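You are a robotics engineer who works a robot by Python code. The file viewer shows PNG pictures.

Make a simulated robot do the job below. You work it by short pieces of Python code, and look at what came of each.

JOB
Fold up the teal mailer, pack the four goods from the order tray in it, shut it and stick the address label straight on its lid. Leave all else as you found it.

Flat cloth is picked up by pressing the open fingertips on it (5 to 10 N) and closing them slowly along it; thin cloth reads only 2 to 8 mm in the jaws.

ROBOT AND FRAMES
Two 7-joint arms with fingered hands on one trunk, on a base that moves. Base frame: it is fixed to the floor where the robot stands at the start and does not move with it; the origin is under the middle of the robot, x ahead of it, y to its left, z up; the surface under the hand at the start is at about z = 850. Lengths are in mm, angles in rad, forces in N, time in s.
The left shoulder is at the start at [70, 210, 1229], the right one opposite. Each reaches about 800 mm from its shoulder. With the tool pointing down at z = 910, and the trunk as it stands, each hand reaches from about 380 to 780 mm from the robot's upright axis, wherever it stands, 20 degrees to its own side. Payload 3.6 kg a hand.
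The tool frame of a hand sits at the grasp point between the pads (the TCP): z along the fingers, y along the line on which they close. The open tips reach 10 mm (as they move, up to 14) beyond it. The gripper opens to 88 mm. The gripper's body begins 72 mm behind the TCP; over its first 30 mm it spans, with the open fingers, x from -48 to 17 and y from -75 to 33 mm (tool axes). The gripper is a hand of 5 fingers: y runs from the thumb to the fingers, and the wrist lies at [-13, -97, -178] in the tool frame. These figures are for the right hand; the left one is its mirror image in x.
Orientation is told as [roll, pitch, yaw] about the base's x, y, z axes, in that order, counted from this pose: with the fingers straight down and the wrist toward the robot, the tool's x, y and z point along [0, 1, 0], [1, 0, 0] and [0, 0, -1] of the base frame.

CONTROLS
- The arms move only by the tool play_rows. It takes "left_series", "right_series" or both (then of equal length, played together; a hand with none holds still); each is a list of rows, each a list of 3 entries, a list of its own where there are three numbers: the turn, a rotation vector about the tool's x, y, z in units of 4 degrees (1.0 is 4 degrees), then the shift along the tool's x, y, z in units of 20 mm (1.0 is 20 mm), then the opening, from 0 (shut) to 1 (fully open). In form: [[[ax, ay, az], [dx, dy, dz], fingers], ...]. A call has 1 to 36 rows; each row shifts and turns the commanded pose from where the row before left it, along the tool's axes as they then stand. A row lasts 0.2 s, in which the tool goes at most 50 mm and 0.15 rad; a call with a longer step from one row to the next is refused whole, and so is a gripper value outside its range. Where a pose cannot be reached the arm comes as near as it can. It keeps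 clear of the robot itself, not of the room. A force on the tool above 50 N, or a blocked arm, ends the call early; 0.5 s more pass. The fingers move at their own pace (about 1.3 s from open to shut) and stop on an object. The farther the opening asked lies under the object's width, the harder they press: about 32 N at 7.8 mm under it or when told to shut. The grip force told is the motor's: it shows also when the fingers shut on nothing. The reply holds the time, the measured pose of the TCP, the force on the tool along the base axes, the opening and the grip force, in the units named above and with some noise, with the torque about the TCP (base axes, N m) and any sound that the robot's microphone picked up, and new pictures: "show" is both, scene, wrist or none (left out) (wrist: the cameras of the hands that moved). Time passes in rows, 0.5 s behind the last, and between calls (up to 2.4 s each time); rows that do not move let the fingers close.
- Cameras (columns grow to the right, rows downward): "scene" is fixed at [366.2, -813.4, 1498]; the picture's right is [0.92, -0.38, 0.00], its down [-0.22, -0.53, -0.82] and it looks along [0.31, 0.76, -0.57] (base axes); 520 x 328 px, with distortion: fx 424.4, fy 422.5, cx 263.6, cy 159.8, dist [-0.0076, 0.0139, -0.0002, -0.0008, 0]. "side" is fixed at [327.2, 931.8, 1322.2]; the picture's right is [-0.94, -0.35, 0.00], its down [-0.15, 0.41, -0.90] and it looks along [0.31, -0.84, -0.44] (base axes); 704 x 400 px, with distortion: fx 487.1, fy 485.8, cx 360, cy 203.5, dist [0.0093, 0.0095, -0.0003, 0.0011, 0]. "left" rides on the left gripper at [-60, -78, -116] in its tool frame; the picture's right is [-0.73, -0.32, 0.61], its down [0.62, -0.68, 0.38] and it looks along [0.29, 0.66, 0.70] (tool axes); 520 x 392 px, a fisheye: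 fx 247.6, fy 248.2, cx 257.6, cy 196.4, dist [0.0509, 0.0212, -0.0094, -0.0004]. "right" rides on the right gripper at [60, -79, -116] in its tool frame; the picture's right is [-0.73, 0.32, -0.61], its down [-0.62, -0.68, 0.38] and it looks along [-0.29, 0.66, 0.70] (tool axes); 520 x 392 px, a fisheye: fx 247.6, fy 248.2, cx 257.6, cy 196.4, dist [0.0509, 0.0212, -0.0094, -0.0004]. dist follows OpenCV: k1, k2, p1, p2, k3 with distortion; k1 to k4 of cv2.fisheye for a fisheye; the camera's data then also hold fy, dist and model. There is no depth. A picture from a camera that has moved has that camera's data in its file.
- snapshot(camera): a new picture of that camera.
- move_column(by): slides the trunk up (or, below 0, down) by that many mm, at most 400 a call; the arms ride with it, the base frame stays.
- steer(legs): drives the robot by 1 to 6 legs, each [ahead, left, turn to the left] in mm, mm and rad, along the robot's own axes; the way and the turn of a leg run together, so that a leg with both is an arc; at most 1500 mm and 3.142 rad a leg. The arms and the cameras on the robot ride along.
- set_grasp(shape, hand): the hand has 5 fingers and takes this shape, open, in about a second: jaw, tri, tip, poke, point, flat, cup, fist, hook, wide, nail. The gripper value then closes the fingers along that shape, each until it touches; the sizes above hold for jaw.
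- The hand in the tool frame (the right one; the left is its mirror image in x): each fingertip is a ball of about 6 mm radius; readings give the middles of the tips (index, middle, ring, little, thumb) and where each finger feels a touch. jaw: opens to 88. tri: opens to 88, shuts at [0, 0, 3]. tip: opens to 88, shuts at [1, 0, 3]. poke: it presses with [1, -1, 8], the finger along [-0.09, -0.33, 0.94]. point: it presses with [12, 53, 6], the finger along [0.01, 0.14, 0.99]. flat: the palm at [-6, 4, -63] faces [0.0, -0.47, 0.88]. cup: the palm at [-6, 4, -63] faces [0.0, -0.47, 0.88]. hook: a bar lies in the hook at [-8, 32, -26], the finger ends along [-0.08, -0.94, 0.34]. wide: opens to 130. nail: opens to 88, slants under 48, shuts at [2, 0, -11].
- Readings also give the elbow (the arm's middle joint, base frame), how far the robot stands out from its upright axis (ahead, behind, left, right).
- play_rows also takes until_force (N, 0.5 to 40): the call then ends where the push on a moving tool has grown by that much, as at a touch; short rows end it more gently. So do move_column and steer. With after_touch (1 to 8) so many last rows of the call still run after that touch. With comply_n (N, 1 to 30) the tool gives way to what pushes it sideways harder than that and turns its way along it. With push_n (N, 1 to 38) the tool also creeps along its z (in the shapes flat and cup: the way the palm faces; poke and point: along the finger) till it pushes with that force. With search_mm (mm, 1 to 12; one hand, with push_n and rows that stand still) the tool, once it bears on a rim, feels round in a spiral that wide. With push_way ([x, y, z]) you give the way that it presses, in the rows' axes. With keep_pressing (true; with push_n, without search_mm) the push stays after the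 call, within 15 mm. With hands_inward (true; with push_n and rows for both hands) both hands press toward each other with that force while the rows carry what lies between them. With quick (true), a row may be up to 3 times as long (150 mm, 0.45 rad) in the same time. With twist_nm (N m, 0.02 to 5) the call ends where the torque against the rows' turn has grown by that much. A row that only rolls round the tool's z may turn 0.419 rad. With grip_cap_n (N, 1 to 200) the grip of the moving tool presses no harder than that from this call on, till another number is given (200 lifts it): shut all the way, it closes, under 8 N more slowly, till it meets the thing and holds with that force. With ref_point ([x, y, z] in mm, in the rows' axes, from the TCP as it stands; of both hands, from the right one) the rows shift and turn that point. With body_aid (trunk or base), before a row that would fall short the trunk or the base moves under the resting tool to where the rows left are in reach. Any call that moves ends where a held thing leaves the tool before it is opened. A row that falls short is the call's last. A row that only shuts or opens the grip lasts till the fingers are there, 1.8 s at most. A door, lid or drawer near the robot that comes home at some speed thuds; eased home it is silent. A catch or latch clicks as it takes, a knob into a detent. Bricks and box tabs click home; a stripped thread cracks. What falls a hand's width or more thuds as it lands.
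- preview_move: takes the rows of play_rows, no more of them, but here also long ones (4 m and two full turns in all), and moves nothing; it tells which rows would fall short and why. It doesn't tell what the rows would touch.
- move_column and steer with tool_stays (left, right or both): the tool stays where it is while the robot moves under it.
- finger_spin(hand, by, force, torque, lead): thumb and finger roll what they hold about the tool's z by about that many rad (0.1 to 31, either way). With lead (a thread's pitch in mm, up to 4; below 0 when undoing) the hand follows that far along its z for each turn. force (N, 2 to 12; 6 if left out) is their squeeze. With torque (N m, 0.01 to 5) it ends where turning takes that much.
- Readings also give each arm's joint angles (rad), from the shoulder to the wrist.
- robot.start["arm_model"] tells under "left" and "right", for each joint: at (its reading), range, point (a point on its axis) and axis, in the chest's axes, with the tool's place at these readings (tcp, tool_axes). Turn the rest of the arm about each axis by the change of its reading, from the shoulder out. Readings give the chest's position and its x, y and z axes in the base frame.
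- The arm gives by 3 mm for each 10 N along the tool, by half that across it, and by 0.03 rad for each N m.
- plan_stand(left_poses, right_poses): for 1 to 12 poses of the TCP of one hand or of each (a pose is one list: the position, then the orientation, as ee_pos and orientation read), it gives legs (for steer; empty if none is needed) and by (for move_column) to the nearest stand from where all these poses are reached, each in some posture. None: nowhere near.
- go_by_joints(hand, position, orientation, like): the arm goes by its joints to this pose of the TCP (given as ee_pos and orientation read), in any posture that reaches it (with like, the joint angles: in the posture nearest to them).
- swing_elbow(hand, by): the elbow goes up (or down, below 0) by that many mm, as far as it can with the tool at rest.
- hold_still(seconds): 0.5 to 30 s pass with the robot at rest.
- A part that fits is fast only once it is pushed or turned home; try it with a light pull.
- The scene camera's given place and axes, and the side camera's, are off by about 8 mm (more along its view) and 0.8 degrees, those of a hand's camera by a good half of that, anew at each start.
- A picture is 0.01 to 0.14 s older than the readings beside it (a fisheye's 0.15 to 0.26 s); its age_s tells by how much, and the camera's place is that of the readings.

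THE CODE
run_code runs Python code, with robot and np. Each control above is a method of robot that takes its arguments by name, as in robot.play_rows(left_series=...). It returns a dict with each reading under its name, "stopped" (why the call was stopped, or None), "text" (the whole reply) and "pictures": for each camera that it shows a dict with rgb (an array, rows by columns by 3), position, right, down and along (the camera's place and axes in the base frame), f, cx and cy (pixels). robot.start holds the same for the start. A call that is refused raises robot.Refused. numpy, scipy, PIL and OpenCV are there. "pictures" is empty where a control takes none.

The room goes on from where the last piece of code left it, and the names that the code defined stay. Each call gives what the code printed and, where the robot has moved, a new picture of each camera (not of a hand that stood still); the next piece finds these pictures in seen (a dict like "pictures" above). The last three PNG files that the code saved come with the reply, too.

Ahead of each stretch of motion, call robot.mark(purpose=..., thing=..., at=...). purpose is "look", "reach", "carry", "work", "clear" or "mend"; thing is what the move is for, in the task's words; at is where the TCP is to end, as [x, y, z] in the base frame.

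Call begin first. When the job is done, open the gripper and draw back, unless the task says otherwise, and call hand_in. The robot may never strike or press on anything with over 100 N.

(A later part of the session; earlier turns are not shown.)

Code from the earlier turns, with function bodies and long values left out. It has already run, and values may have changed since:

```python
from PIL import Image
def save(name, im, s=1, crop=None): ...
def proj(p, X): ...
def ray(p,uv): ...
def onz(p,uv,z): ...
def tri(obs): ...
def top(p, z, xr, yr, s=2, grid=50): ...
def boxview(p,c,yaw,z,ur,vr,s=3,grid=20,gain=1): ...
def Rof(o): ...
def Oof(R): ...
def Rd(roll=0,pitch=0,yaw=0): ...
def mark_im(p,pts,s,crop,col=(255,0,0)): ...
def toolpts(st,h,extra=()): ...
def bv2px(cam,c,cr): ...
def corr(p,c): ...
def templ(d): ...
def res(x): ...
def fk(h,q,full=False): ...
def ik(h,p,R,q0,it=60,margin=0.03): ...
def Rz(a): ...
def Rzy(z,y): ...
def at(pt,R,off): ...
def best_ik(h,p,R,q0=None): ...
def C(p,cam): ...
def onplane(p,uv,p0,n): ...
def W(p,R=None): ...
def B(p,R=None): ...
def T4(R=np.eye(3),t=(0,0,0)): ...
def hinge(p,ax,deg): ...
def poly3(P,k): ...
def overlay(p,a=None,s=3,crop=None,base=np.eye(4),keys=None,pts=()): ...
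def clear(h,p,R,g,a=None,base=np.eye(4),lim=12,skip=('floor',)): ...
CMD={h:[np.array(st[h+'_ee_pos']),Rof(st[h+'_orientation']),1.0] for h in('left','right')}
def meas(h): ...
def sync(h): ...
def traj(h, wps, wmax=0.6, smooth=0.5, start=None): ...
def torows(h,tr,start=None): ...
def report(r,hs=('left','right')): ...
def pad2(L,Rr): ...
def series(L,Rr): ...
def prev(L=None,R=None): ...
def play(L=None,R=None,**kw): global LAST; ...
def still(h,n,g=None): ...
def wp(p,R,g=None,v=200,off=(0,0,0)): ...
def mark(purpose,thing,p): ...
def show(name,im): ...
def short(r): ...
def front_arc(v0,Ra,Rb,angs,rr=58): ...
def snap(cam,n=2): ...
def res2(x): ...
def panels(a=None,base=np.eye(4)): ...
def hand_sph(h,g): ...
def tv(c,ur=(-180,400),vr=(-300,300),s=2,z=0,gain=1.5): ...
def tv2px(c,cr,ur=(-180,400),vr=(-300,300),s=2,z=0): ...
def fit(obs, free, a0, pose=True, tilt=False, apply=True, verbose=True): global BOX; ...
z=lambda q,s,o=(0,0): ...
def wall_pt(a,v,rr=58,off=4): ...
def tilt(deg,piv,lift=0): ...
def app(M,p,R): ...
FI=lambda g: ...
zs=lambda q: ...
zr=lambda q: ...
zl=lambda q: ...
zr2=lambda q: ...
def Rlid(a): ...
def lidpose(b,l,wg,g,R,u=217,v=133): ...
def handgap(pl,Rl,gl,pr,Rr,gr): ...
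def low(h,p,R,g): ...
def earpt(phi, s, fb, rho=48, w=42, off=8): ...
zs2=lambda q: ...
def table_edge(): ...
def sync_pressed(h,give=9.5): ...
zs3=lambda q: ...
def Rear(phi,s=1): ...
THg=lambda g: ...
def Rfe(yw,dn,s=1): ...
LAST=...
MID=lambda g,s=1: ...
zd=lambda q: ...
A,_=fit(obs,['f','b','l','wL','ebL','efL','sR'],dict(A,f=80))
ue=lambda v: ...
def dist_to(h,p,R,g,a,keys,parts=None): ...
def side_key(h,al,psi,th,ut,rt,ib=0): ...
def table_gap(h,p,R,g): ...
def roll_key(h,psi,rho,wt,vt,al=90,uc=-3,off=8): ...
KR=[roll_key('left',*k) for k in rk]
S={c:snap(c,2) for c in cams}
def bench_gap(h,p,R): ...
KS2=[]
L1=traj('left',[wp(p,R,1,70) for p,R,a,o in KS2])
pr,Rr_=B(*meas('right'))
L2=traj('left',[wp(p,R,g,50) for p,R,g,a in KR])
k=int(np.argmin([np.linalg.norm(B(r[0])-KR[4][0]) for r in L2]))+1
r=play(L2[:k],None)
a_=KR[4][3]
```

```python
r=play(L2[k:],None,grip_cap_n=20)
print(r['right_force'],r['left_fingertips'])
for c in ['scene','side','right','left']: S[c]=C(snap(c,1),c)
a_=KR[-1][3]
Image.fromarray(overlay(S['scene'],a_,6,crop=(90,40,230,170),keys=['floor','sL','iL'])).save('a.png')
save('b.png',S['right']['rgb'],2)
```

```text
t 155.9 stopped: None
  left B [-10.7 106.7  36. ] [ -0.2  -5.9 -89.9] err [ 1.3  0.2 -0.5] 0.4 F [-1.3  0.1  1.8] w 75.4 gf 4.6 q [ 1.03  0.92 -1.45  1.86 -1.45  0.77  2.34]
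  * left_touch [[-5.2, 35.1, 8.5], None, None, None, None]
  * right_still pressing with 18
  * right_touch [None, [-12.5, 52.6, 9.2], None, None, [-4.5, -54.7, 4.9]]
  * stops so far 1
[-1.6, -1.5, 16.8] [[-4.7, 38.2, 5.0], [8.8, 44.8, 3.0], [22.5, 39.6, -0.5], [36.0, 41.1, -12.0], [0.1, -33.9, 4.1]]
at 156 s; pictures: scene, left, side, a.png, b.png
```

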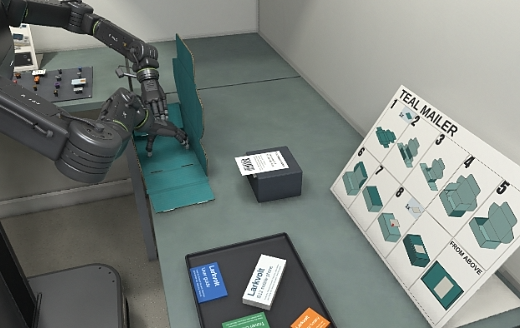

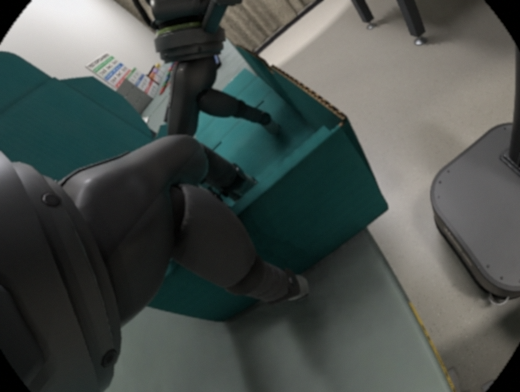

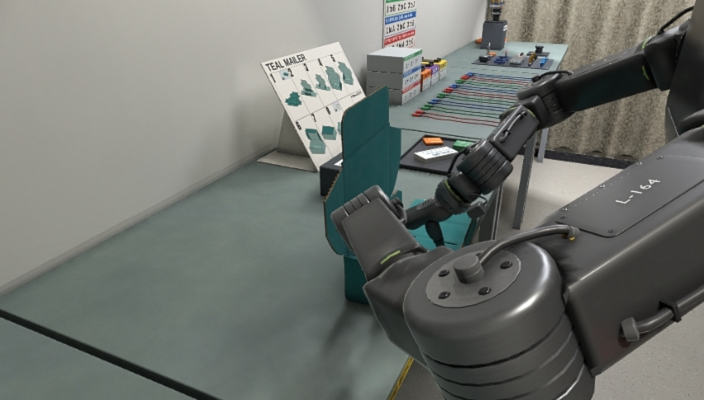

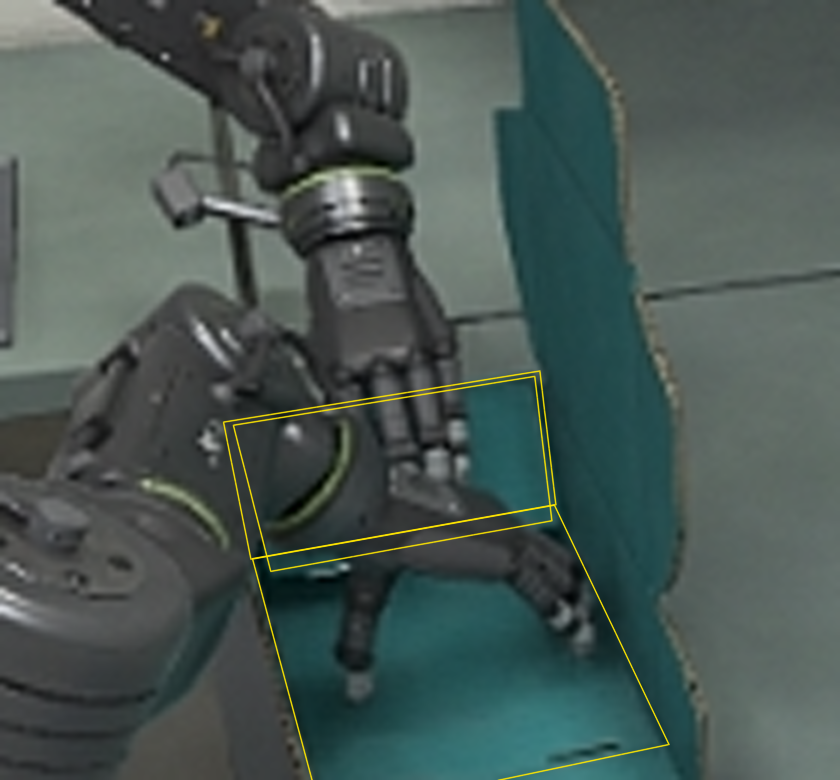

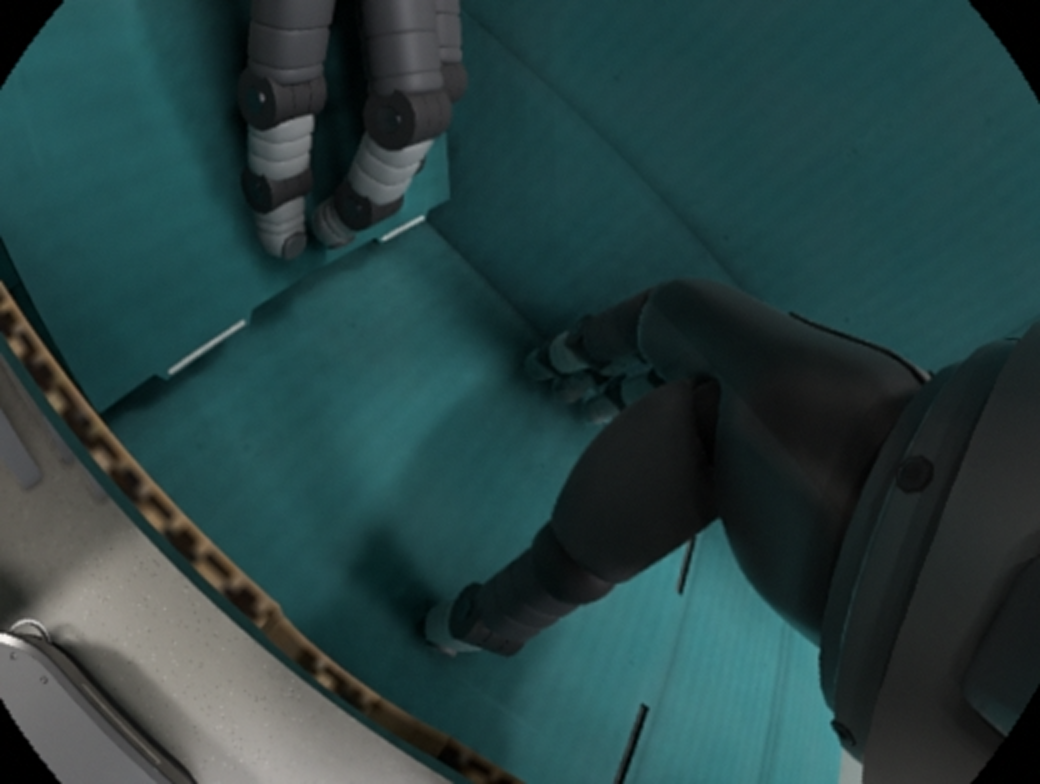

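```python
r=play(still('left',3,0.0),None,grip_cap_n=20)
print(r['right_force'],r['left_fingertips'])
print(r['text'][-500:])
```

```text
t 164.0 stopped: None
  left B [-10.7 106.9  35.7] [ -0.1  -5.9 -89.9] err [ 1.3  0.4 -0.8] 0.4 F [0.7 0.2 1. ] w 75.4 gf 4.3 q [ 1.03  0.92 -1.45  1.86 -1.45  0.77  2.34]
  * left_mean force [-0.17, -0.49, 1.37]
  * left_touch [[-4.4, 35.9, 8.2], None, None, None, None]
  * right_mean force [-2.38, -1.28, 17.32]
  * right_still pressing with 18
  * right_touch [None, [-13.9, 52.2, 9.7], None, None, [-4.4, -55.4, 5.0]]
  * stops so far 1
[-2.7, -0.8, 16.7] [[-4.6, 39.7, 5.1], [8.8, 44.8, 3.0], [22.5, 39.6, -0.5], [36.0, 41.1, -12.0], [0.1, -33.9, 4.1]]
touch: [-, [-13.9, 52.2, 9.7], -, -, [-4.4, -55.4, 5.0]]
right_joint angles: [1.03, 0.581, -1.63, 1.99, 0.339, -1.197, 1.41]
right_elbow: [319.1, -112.8, 1086.1]
left joints allow a turn about the tool's z of: [5.934, -0.349]
trunk travel left (down, up): [-764.0, 176.0]
robot x, y, heading: [52.2, 265.4, -0.084]
stands out: [519.0, 267.0, 506.0, 415.0]
chest position: [49.9, 266.5, 1228.3]
chest axes: [[0.9966, -0.0819, -0.0003], [0.0819, 0.9966, -0.0003], [0.0004, 0.0002, 1.0]]
stops so far: 1
at 164 s; pictures: scene, side
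```

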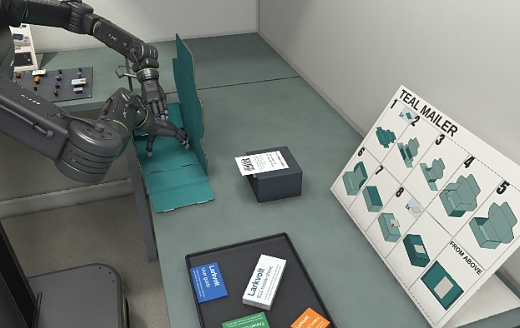

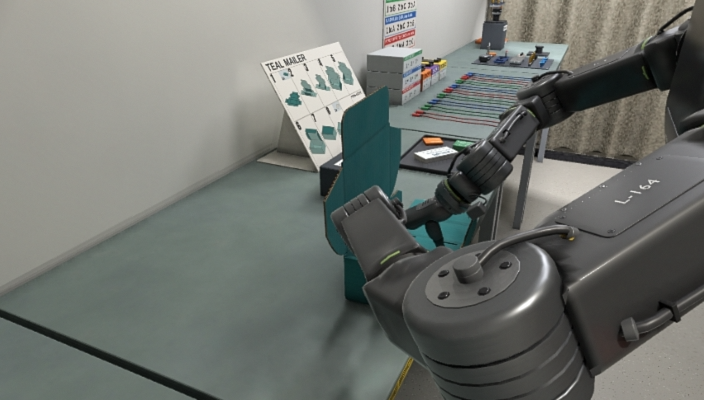

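```python
mark('work','left inner wall of the mailer (squeeze the tabs home)',CMD['left'][0])
r=play(still('left',1,0.95)+still('left',1,0.0),None,grip_cap_n=20)
print(r['right_force'],r['left_fingertips'])
S['right']=C(snap('right',1),'right');save('b.png',S['right']['rgb'],2)
```

```text
t 169.1 stopped: None
  left B [-10.8 108.6  34.9] [  0.   -5.7 -89.9] err [ 1.2  2.1 -1.6] 0.2 F [0.1 2.7 0. ] w 55.1 gf 7.8 q [ 1.03  0.92 -1.45  1.86 -1.45  0.77  2.34]
  * left_mean force [0.2, -0.67, 0.61]
  * left_touch [[-4.7, 40.3, 7.0], None, None, None, [0.5, -12.7, 1.9]]
  * right_mean force [-2.28, -1.07, 17.34]
  * right_still pressing with 18
  * right_touch [None, [-13.3, 52.8, 9.8], None, None, [-3.7, -54.8, 4.6]]
  * stops so far 1
[-3.6, -1.5, 17.6] [[-4.6, 45.5, 4.4], [9.1, 44.8, 3.5], [22.6, 42.2, -0.3], [36.0, 41.1, -12.0], [0.3, -18.0, 1.6]]
at 169 s; pictures: scene, left, side, b.png
```

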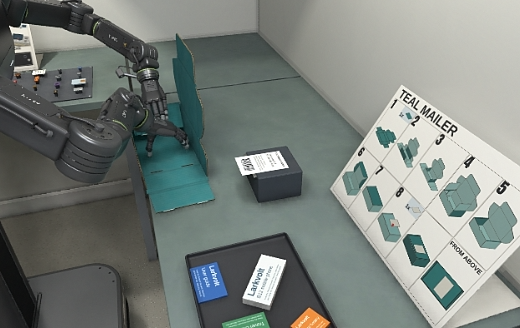

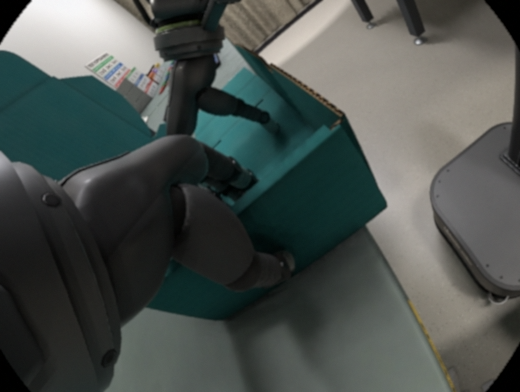

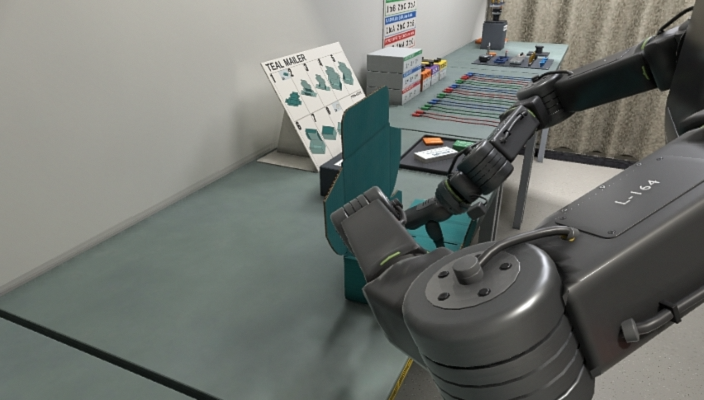

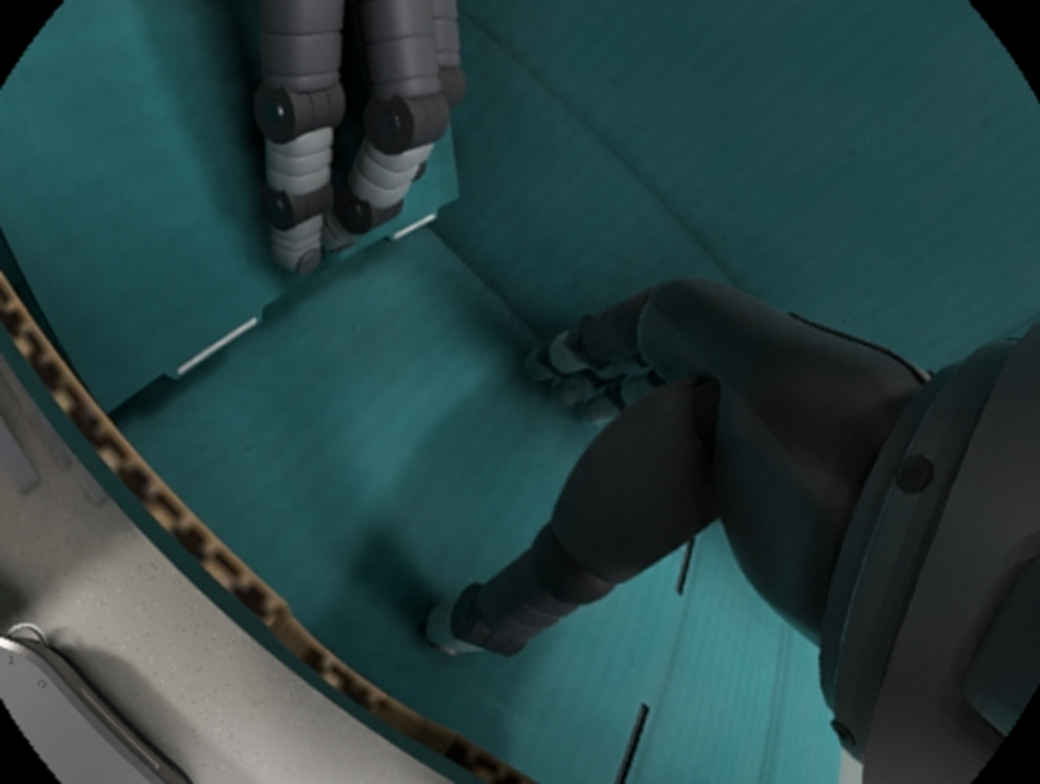

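```python
z2=lambda q:z(q,2,(0,0))
a_,_=fit([('right','iL',(70.2,277.5),z2((458,197))),('right','iL',((-70.2,277.5),(70.2,277.5)),z2((120,404))),('right','iL',((-70.2,277.5),(70.2,277.5)),z2((280,297))),('right','iL',((70.2,277.5),(73.5,202.5)),z2((453,140)))],['iL'],{**A,'sL':90,'iL':140},pose=False)
Image.fromarray(overlay(S['right'],a_,2)).save('b.png')
def ipt(s,psi,rho,u=0,off=8,al=90):
    n='L' if s>0 else 'R';M=panels({**A,'s'+n:al,'i'+n:psi})['i'+n][0];return M[:3,:3]@np.array([u,s*(202.5+rho),-off])+M[:3,3]
for psi in (135,145,155,165,175,180): print(psi,ipt(1,psi,52).round(1),ipt(1,psi,75,off=0).round(1))
print(B(toolpts(LAST,'left')).round(1))
```

```text
shift [-0.  -0.  -0.  -0.  -0.   0.1] {'iL': 133.8} res [ 1.4 -2.8  5.2  4.1 -0.3]
135 [ 0.  69.2 49. ] [ 0.  58.6 27. ]
145 [ 0.  75.  41.5] [ 0.  68.4 18.1]
155 [ 0.  82.  35.2] [ 0.  79.6 10.9]
165 [ 0.  90.  30.2] [ 0.  91.7  5.9]
175 [ 0.  98.6 26.6] [  0.  104.6   3. ]
180 [  0.  103.1  25.4] [  0.  111.1   2.4]
[[-15.2  62.9  35.1]
 [ -1.5  63.7  35.9]
 [ 11.9  66.7  39.4]
 [ 25.3  69.   50.9]
 [-10.5 126.3  31.5]]
at 169 s; pictures: b.png
```

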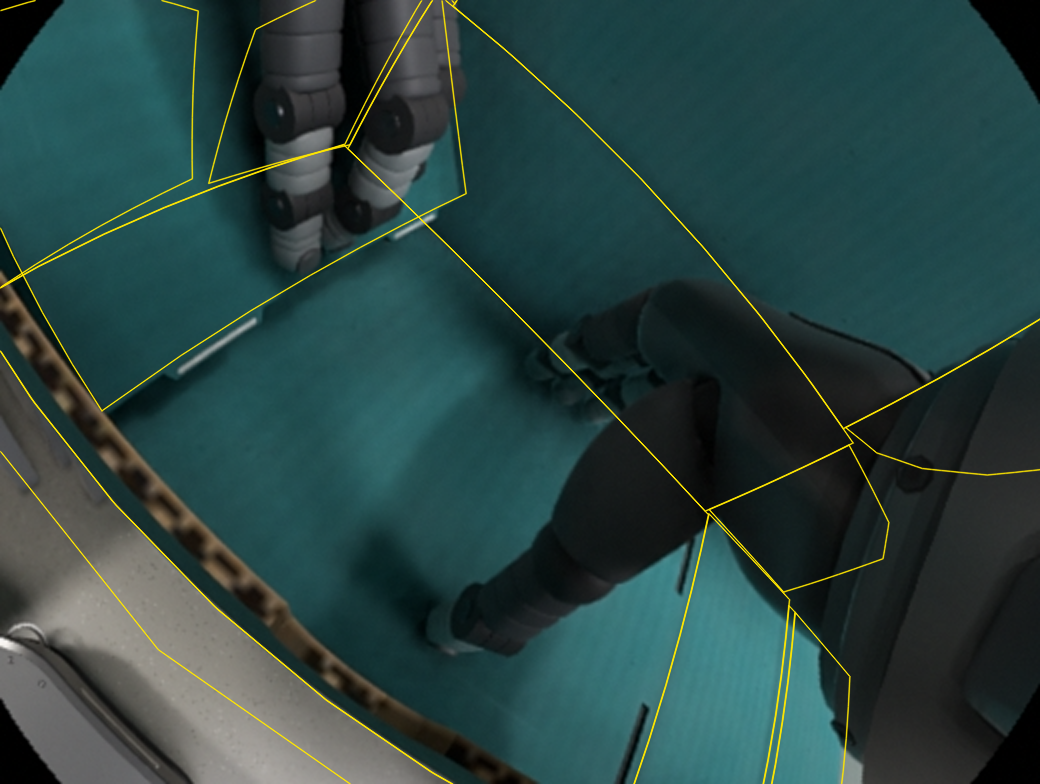

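```python
A['iL']=137
def push_key(h,psi,rho,roll,yaw=-2,uc=3,pitch=0,off=8,g=1):
    # h pushes the opposite inner wall with index+thumb
    s=1 if h=='right' else -1
    R=Rd(s*roll,pitch,s*yaw);idx=np.array([5.*s,6+43.5*g,2.5]);t=ipt(s,psi,rho,0,off)
    p=t-R@idx;p[0]=uc;return p,R
pl,Rl=B(*meas('left'));thL=np.array([0.3,-18,1.6]);T0=pl+Rl@thL
def left_prop(pitch,w): 
    R=Rd(0,pitch,-90);return np.array([T0[0],126.3,w])-R@thL,R
plan=[(128,66,36,-6,32),(137,64,38,-6,32),(142,62,38,-22,36),(150,60,36,-38,42),(165,56,34,-52,46),(180,53,32,-56,46)]
for psi,rho,roll,pt,w in plan:
    p,R=push_key('right',psi,rho,roll);p2,R2=left_prop(pt,w);a={**A,'iL':max(psi,137)}
    print(psi,p.round(),low('right',p,R,1),clear('right',p,R,1,a,lim=9),handgap(p2,R2,.9,p,R,1),'L',p2.round(),clear('left',p2,R2,.9,a,lim=5),bench_gap('left',p2,R2)[0])
sync_pressed('right',6);print(B(CMD['right'][0]))
p,R=push_key('right',128,66,36);pr,Rr_=B(*meas('right'))
R1=traj('right',[wp(pr+[1,6,16],Rd(12,-1,7),1,90),wp((p+pr)/2+[0,0,14],Rd(26,0,2),1,110),wp(p,R,1,90),wp(*push_key('right',137,64,38),1,40)])
R2_=traj('right',[wp(*push_key('right',psi,rho,roll),1,30) for psi,rho,roll,_,_ in plan[2:]],start=R1[-1])
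print(len(R1),len(R2_));prev(None,R1+R2_)
```

```text
128 [ 3. 51. 45.] 26 {} ('index', 'thumb', 18) L [-11. 109.  35.] {'iL': ('middle', -1.9)} 255
137 [ 3. 58. 38.] 17 {'iL': ('thumb', -0.3)} ('index', 'thumb', 15) L [-11. 109.  35.] {'iL': ('middle', -1.9)} 255
142 [ 3. 63. 35.] 14 {'iL': ('thumb', -0.1)} ('index', 'thumb', 16) L [-11. 110.  44.] {} 206
150 [ 3. 71. 30.] 11 {'iL': ('index', -0.0)} ('index', 'thumb', 23) L [-11. 113.  54.] {} 156
165 [ 3. 85. 26.] 7 {'iL': ('index', -0.0)} ('middle', 'palm', 22) L [-11. 116.  61.] {} 113
180 [ 3. 99. 24.] 6 {'efL': ('thumb', 6.1), 'ebL': ('index', 6.7), 'iL': ('index', 0.0)} ('middle', 'palm', 10) L [-11. 118.  62.] {} 100
[  3.78 -21.68   3.12]
8 9
preview 0 17 every row is in reach
right fingertips at the last pose, as now bent (base frame): [[549.0, 328.0, 875.0], [550.0, 316.0, 866.0], [549.0, 303.0, 861.0], [545.0, 284.0, 869.0], [449.0, 326.0, 875.0]]
at 171 s; pictures: scene, left, side
```

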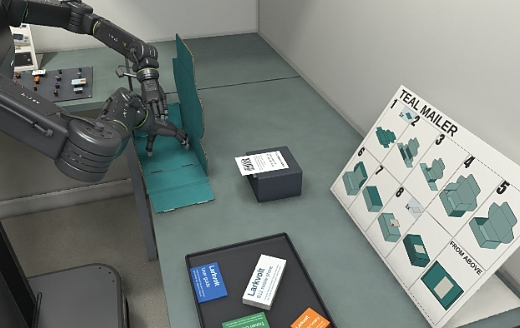

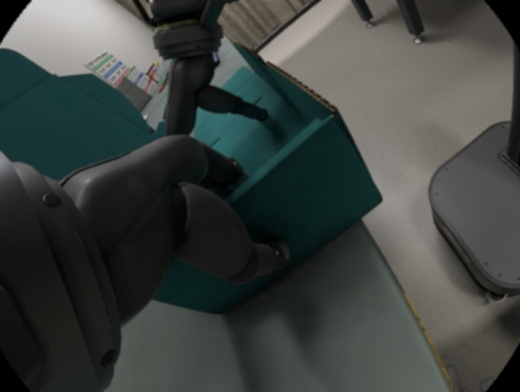

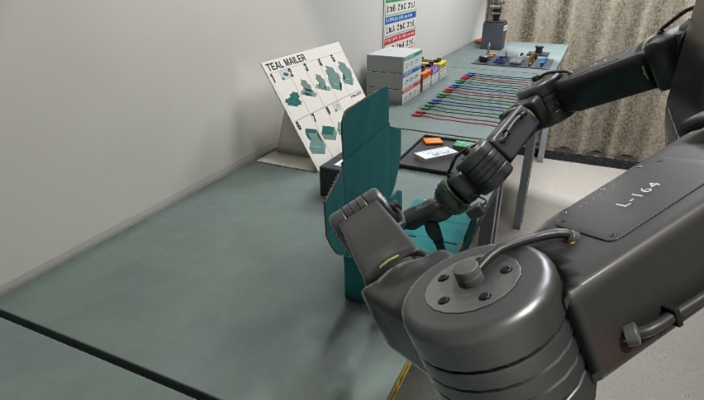

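```python
r=robot.hold_still(seconds=1.0);LAST=r;report(r);print(r['left_fingertips'])
S['right']=C(snap('right',1),'right');Image.fromarray(overlay(S['right'],A,2,keys=['floor','iL'])).save('b.png')
```

```text
t 174.4 stopped: None
  left B [-10.6 112.8  33.4] [ -0.2  -5.7 -89.7] err [ 1.4  6.3 -3.1] 0.3 F [ 0.3 15.8 -0.6] w 31.2 gf 19.8 q [ 1.03  0.93 -1.45  1.86 -1.46  0.77  2.34]
  right B [  3.9 -22.2   8.9] [ 3.3 -2.4  9.6] err [ 0.1 -0.5  5.8] 0.4 F [-3.4 -5.4 17.2] w 79.8 gf 0.1 q [ 1.03  0.58 -1.63  1.99  0.34 -1.2   1.41]
  * left_mean force [-0.56, 15.0, -0.39]
  * left_touch [[-5.4, 25.0, 4.6], None, None, None, [-0.3, -6.3, 2.4]]
  * right_mean force [-2.69, -5.17, 17.89]
  * right_still pressing with 18
  * right_touch [None, [-12.9, 52.3, 8.5], None, None, [-4.2, -55.4, 4.7]]
  * stops so far 1
[[-5.0, 29.7, 4.7], [8.6, 31.0, 2.7], [22.4, 32.1, 0.0], [35.9, 35.7, -10.1], [-0.1, -10.3, 1.7]]
at 175 s; pictures: scene, side, b.png
```

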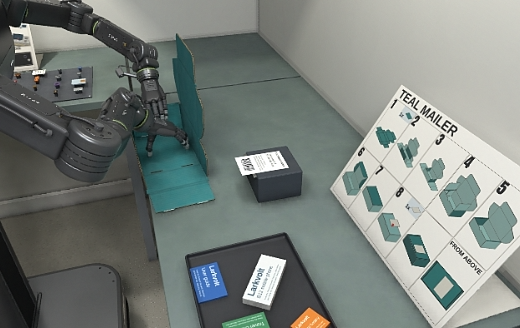

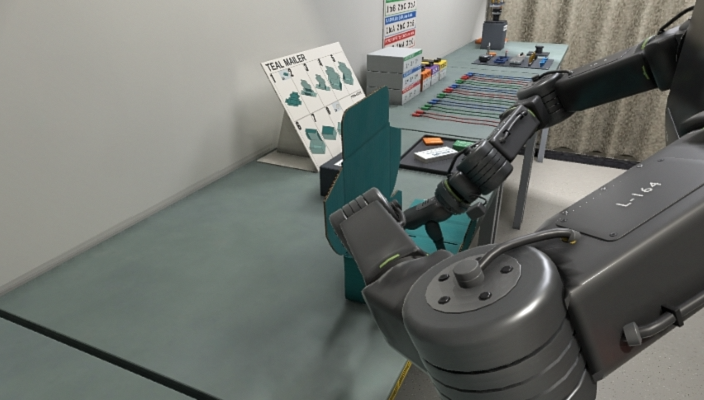

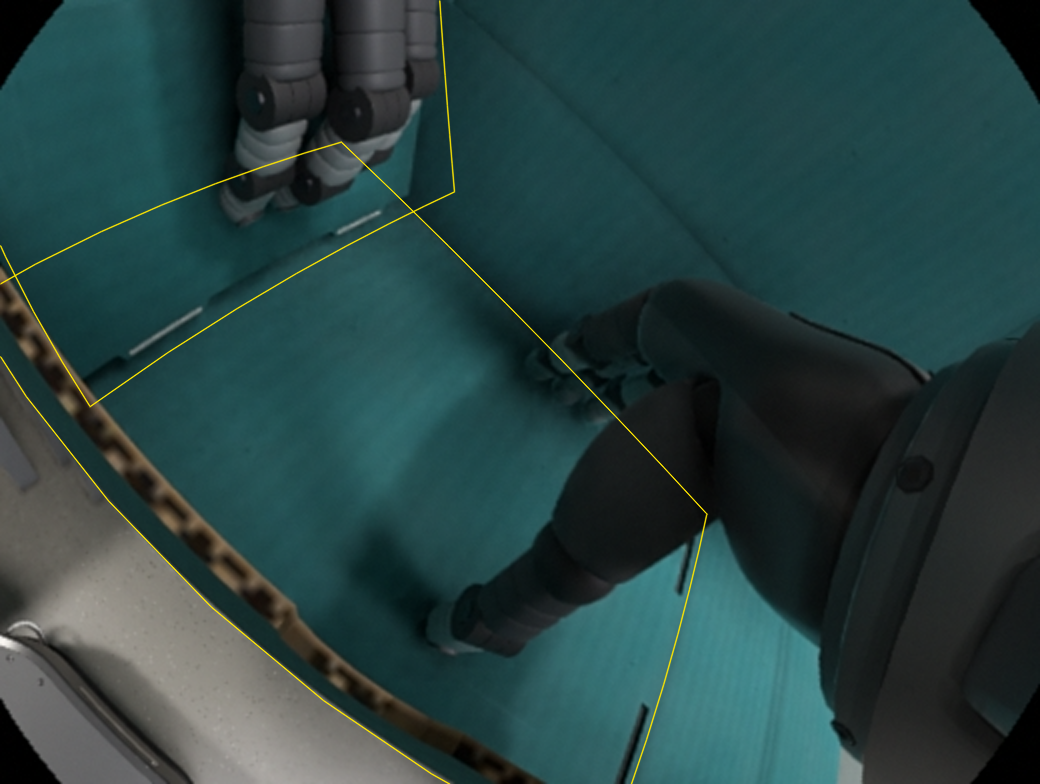

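```python
pc,Rc=B(CMD['left'][0],CMD['left'][1])
T=traj('left',[wp([-12,119,32],Rd(0,-3,-90),0,7)])
mark('work','left inner wall of the mailer (squeeze the tabs home)',T[-1][0])
r=play(T+[T[-1]]*6,None);print(r['left_fingertips'],r['right_force'])
S['right']=C(snap('right',1),'right');Image.fromarray(overlay(S['right'],{**A,'iL':180},2,keys=['floor','iL'])).save('b.png')
```

```text
t 178.3 stopped: None
  left B [-11.  120.8  33.2] [  0.1  -3.6 -90.3] err [1.  1.8 1.2] 0.7 F [0.2 0.1 5.4] w 23.6 gf 20.5 q [ 1.04  0.94 -1.45  1.87 -1.47  0.8   2.35]
  * left_mean force [-0.06, 0.13, 4.01]
  * left_touch [[-5.0, 24.1, 4.0], [8.6, 24.1, 3.5], [24.4, 23.2, 1.0], None, [0.2, 1.4, 2.1]]
  * right_mean force [-2.09, -1.37, 17.56]
  * right_still pressing with 18
  * right_touch [None, [-13.0, 52.9, 9.6], None, None, [-3.7, -54.4, 6.3]]
  * stops so far 1
[[-4.8, 27.2, 3.1], [9.3, 28.6, 2.0], [24.4, 26.5, -0.3], [35.3, 32.8, -8.9], [-0.3, -3.4, 2.2]] [-3.1, -1.5, 16.8]
at 179 s; pictures: scene, left, side, b.png
```

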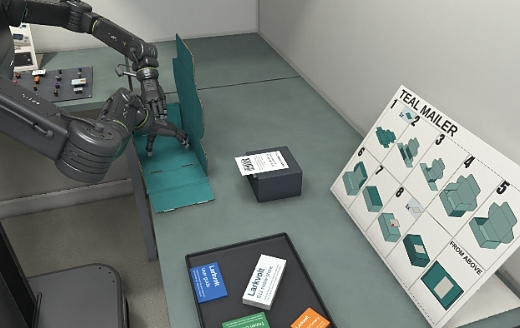

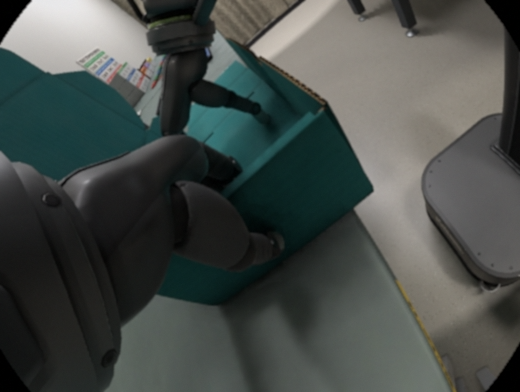

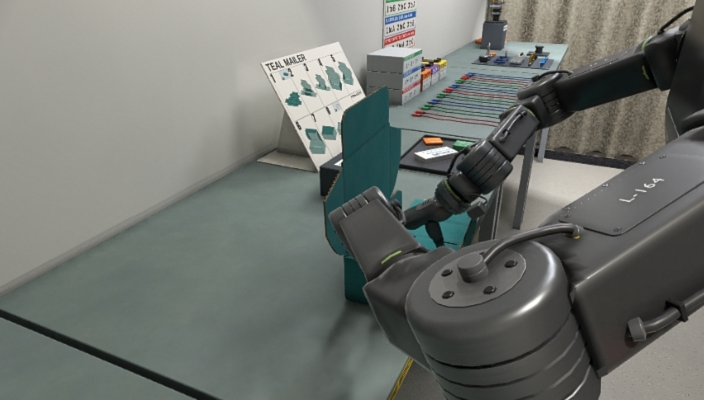

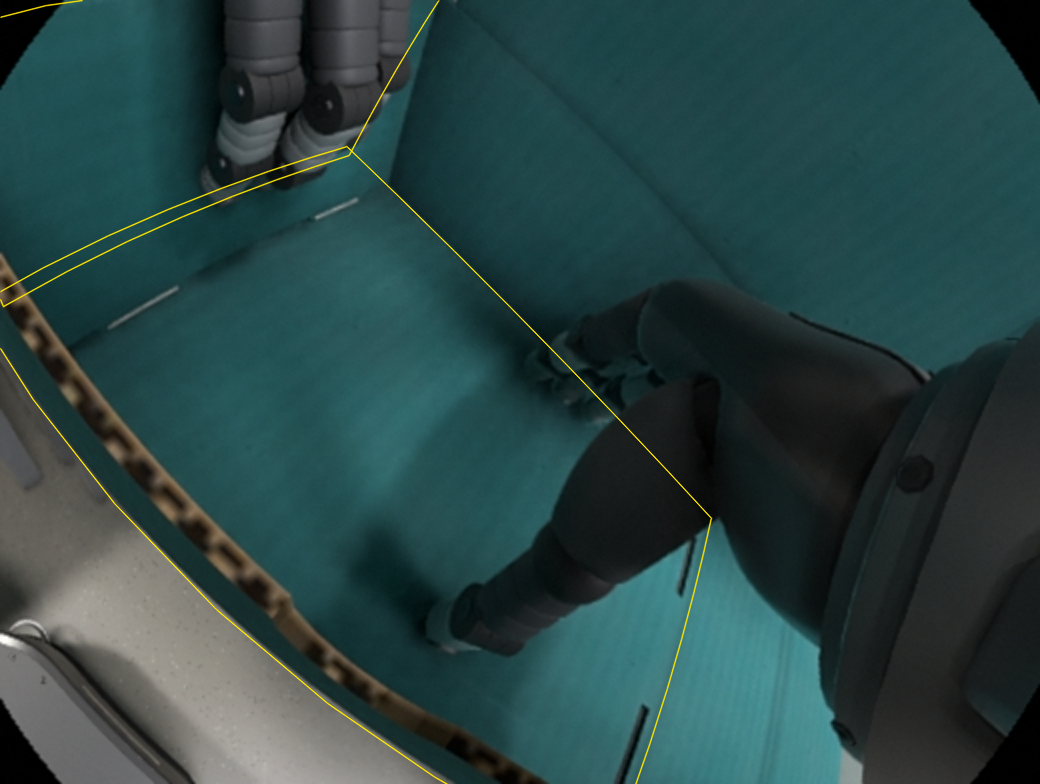

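```python
for c in ['scene','right','left']: S[c]=C(snap(c,4),c)
r=robot.hold_still(seconds=0.5);LAST=r;report(r);print(r['left_fingertips'])
a_,_=fit([('right','iL',(70.2,277.5),z2((386,185))),('right','iL',((-70.2,277.5),(70.2,277.5)),z2((90,338))),('right','iL',((-70.2,277.5),(70.2,277.5)),z2((240,248))),('right','iL',((70.2,277.5),(73.5,202.5)),z2((420,60)))],['iL','sL'],{**A,'sL':90,'iL':163},pose=False)
im=S['right']['rgb'].astype(float);im=np.clip(im*2.2,0,255).astype(np.uint8);save('b.png',im,4,(0,0,260,220))
Image.fromarray(overlay(S['scene'],a_,7,crop=(100,60,220,160),keys=['floor','sL','iL'])).save('a.png')
Image.fromarray(overlay(S['left'],a_,4,crop=(160,40,420,320),keys=['floor','sL','stL','front'])).save('c.png')
```

```text
t 182.7 stopped: None
  left B [-10.9 120.7  33.2] [  0.1  -3.6 -90.3] err [1.1 1.7 1.2] 0.7 F [-0.4 -0.7  4.2] w 23.2 gf 20.3 q [ 1.04  0.94 -1.45  1.87 -1.47  0.8   2.35]
  right B [  3.4 -23.4   9.9] [ 3.6 -2.4  9.9] err [-0.4 -1.7  6.8] 0.3 F [-2.3 -0.2 16.7] w 79.8 gf 0.0 q [ 1.03  0.58 -1.63  1.99  0.34 -1.19  1.41]
  * left_mean force [0.2, -0.14, 3.82]
  * left_touch [[-4.5, 25.0, 3.8], [9.1, 24.2, 2.9], [23.0, 23.0, 1.8], None, [0.5, -0.3, 2.6]]
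  * right_mean force [-3.15, -0.9, 17.24]
  * right_still pressing with 18
  * right_touch [None, [-13.1, 53.2, 10.1], None, None, [-4.5, -54.4, 6.3]]
  * stops so far 1
[[-4.8, 27.2, 3.1], [9.3, 28.6, 2.0], [22.7, 27.5, -0.5], [34.8, 32.7, -10.6], [-0.3, -3.4, 2.2]]
shift [-0.  0. -0. -0. -0.  0.] {'iL': 161.1, 'sL': 92.1} res [ 0.4 -0.2  2.1 -0.9 -0.5]
at 183 s; pictures: scene, side, b.png, a.png, c.png
```

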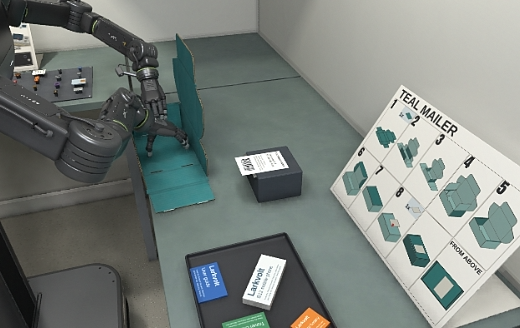

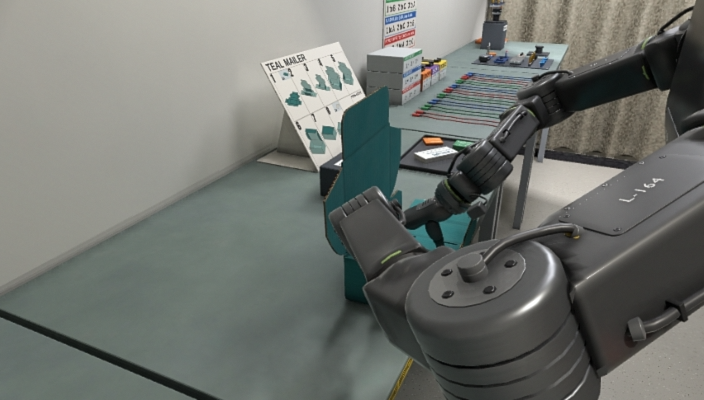

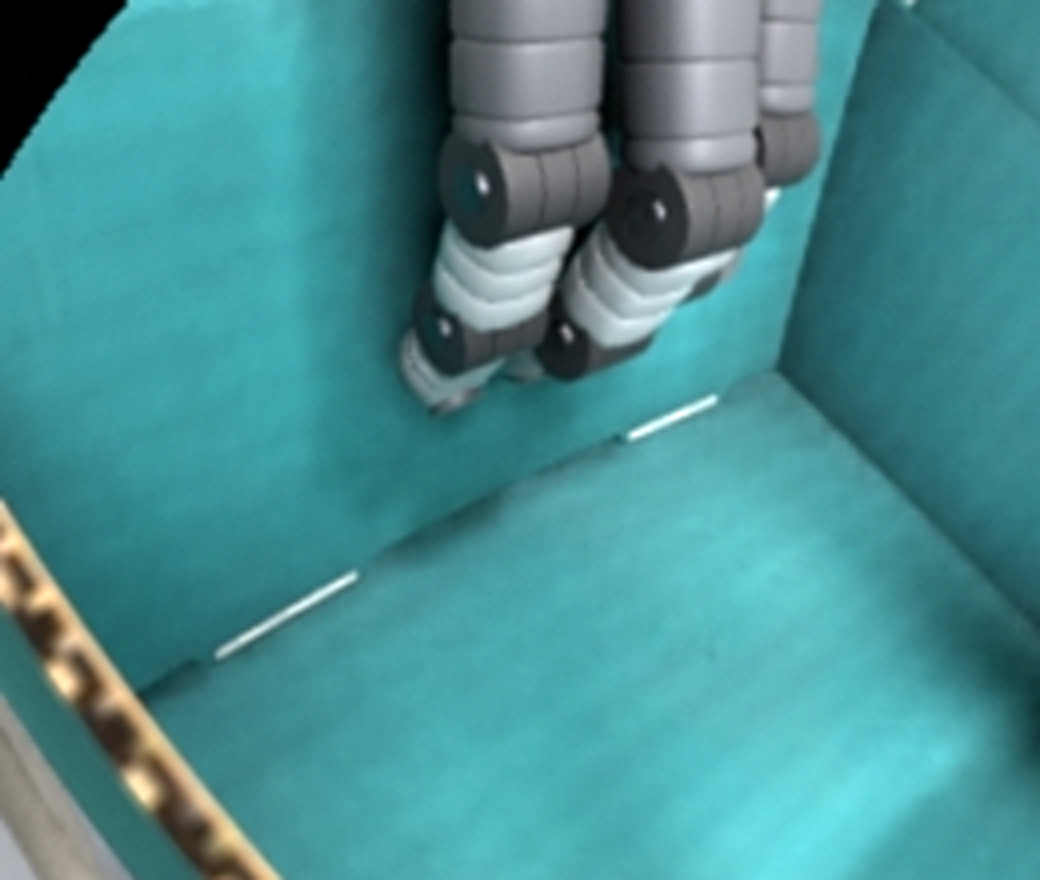

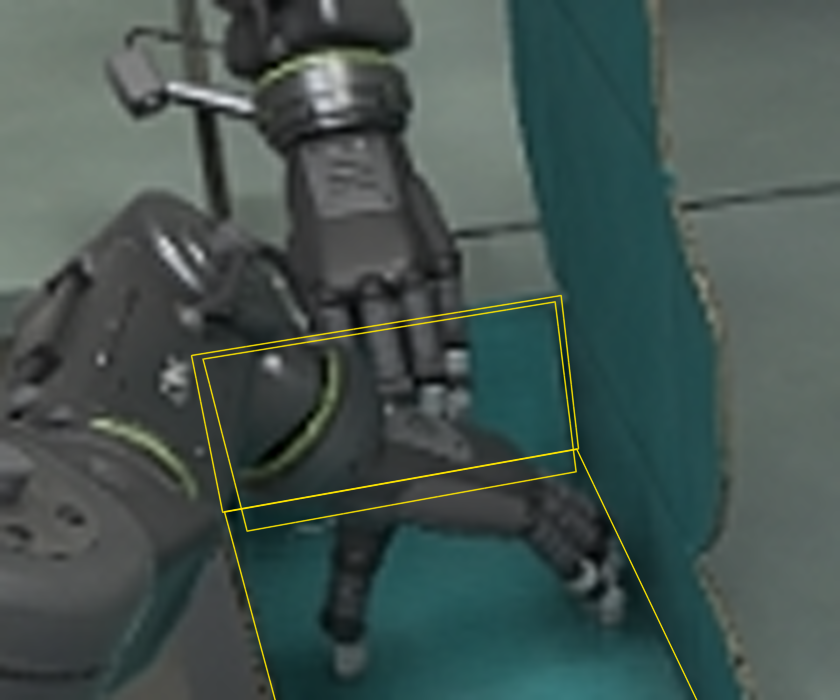

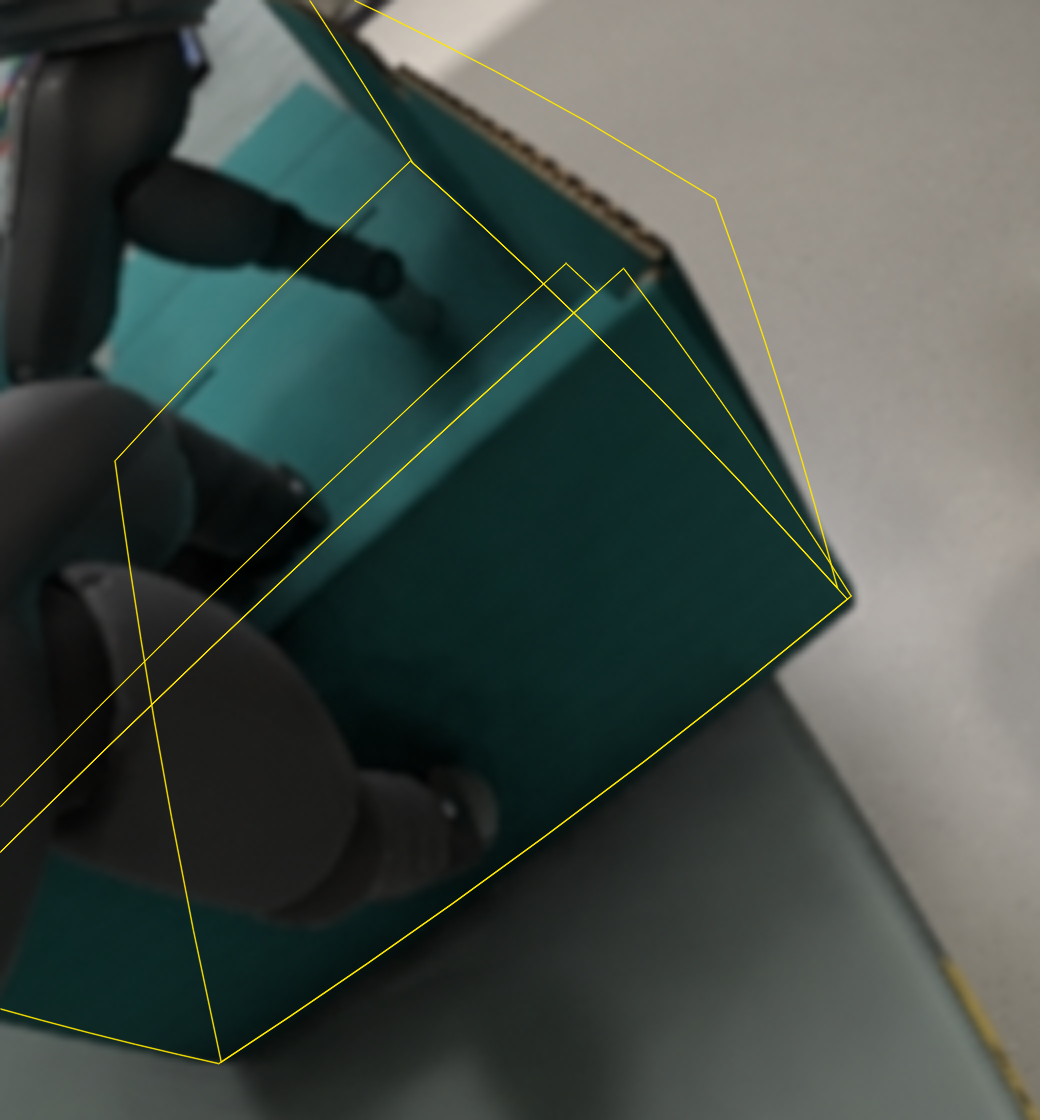

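```python
T=traj('left',[wp([-12,119,34],Rd(0,-3,-90),0,5)])
r=play(T+[T[-1]]*10,None,grip_cap_n=40);print(r['left_fingertips'],r['right_force'])
S['right']=C(snap('right',2),'right');im=np.clip(S['right']['rgb']*2.2,0,255).astype(np.uint8);save('b.png',im,4,(0,0,260,220))
```

```text
t 187.2 stopped: None
  left B [ -9.8 123.5  31.2] [ -0.1  -3.3 -90. ] err [ 2.2  4.5 -2.8] 0.3 F [ 2.1  4.7 -0.2] w 17.5 gf 32.6 q [ 1.04  0.94 -1.45  1.87 -1.47  0.8   2.35]
  * left_mean force [0.96, 3.88, 0.54]
  * left_touch [[-6.0, 19.1, 2.8], [8.9, 19.0, 2.1], [23.8, 19.0, -1.2], None, [-0.3, 3.0, 1.4]]
  * right_mean force [-2.84, -1.95, 17.69]
  * right_still pressing with 18
  * right_touch [None, [-13.2, 51.9, 10.1], None, None, [-3.8, -54.1, 6.2]]
  * stops so far 1
[[-6.5, 21.4, 1.7], [8.6, 23.5, 2.2], [22.9, 23.1, -0.4], [35.8, 33.7, -10.1], [-0.3, -0.3, 0.4]] [-2.2, -2.1, 17.4]
at 188 s; pictures: scene, left, side, b.png
```

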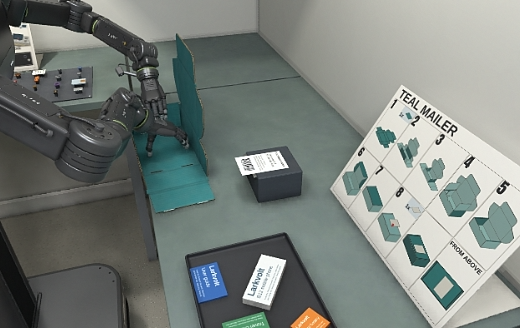

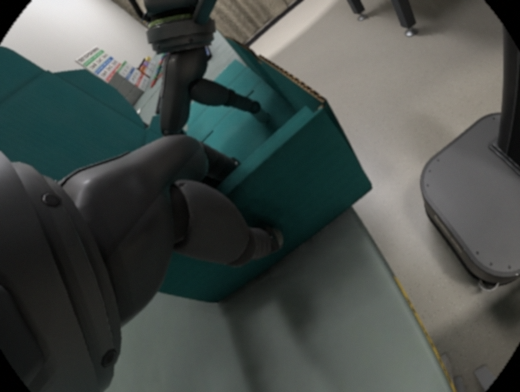

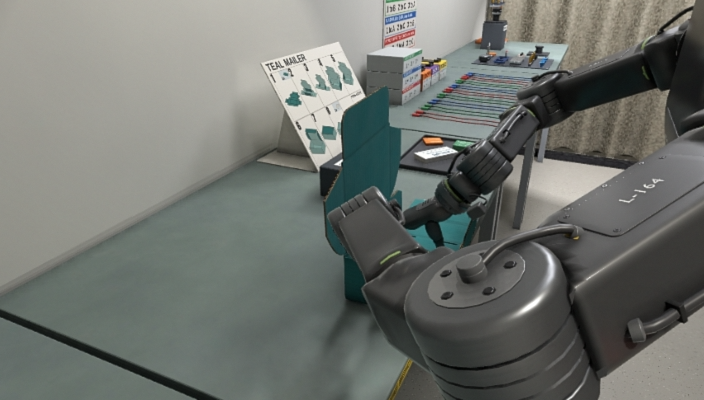

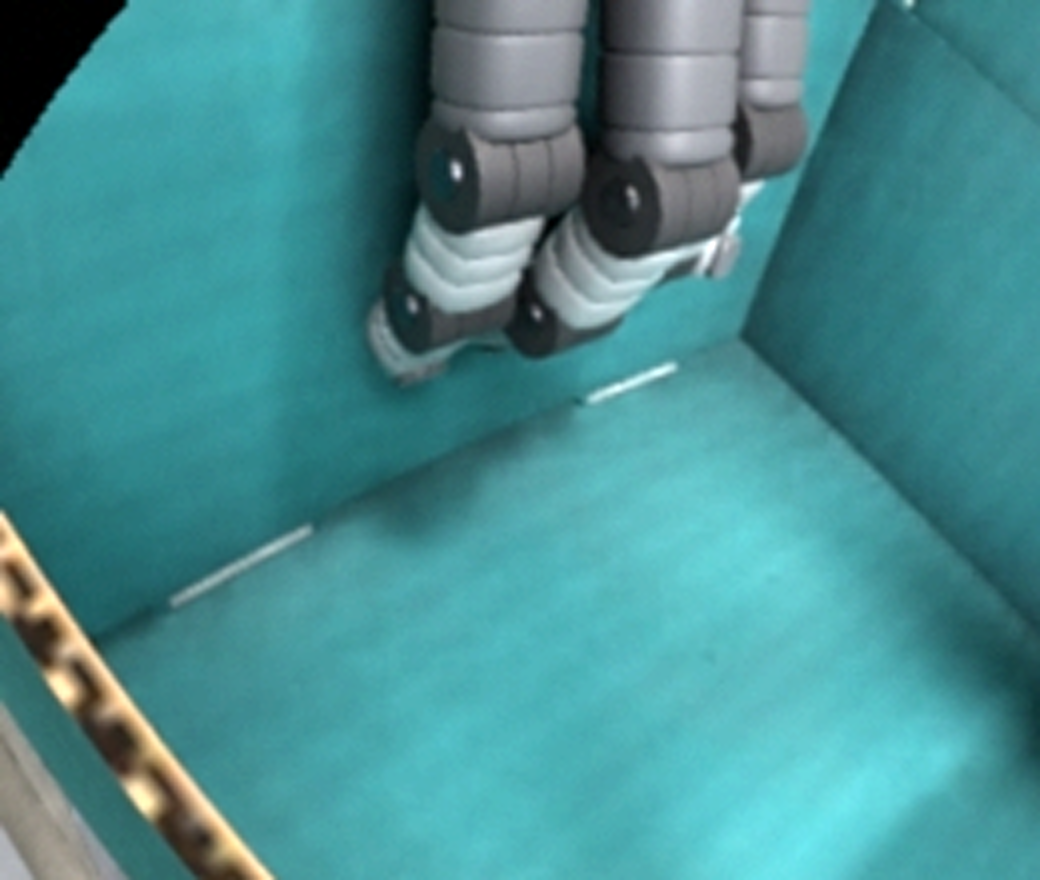

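```python
S['left']=C(snap('left',3),'left');save('c.png',np.clip(S['left']['rgb']*2.,0,255).astype(np.uint8),5,(200,60,400,260))
T=traj('left',[wp([-11,126,34],Rd(0,-10,-90),0,5)])
r=play(T+[T[-1]]*6,None,until_force=16);print(r['left_fingertips'],r['right_force'])
S['right']=C(snap('right',2),'right');im=np.clip(S['right']['rgb']*2.2,0,255).astype(np.uint8);save('b.png',im,4,(0,0,260,220))
S['left']=C(snap('left',3),'left');save('a.png',np.clip(S['left']['rgb']*2.,0,255).astype(np.uint8),5,(200,60,400,260))
```

```text
t 193.4 stopped: None
  left B [-10.1 127.9  32.7] [ -0.2  -9.4 -90.4] err [ 0.9  1.9 -1.3] 0.8 F [-1.8 -3.4 -1.3] w 9.5 gf 32.4 q [ 0.96  0.98 -1.4   1.84 -1.31  0.76  2.15]
  * left_mean force [-1.59, -3.41, 0.07]
  * left_touch [[-6.0, 17.0, 1.7], [8.6, 17.2, 0.5], [23.4, 16.7, -0.8], [38.7, 22.7, -42.4], [-0.3, 7.3, 2.2]]
  * right_mean force [-1.97, -1.13, 17.24]
  * right_still pressing with 18
  * right_touch [None, [-12.5, 53.0, 9.6], None, None, [-4.1, -53.3, 5.9]]
  * stops so far 1
[[-6.3, 20.1, 1.4], [9.0, 20.6, 2.3], [23.1, 19.8, 0.0], [35.4, 29.9, -9.9], [0.4, 3.5, 0.9]] [-1.6, -0.6, 18.1]
at 195 s; pictures: scene, left, side, c.png, b.png, a.png
```

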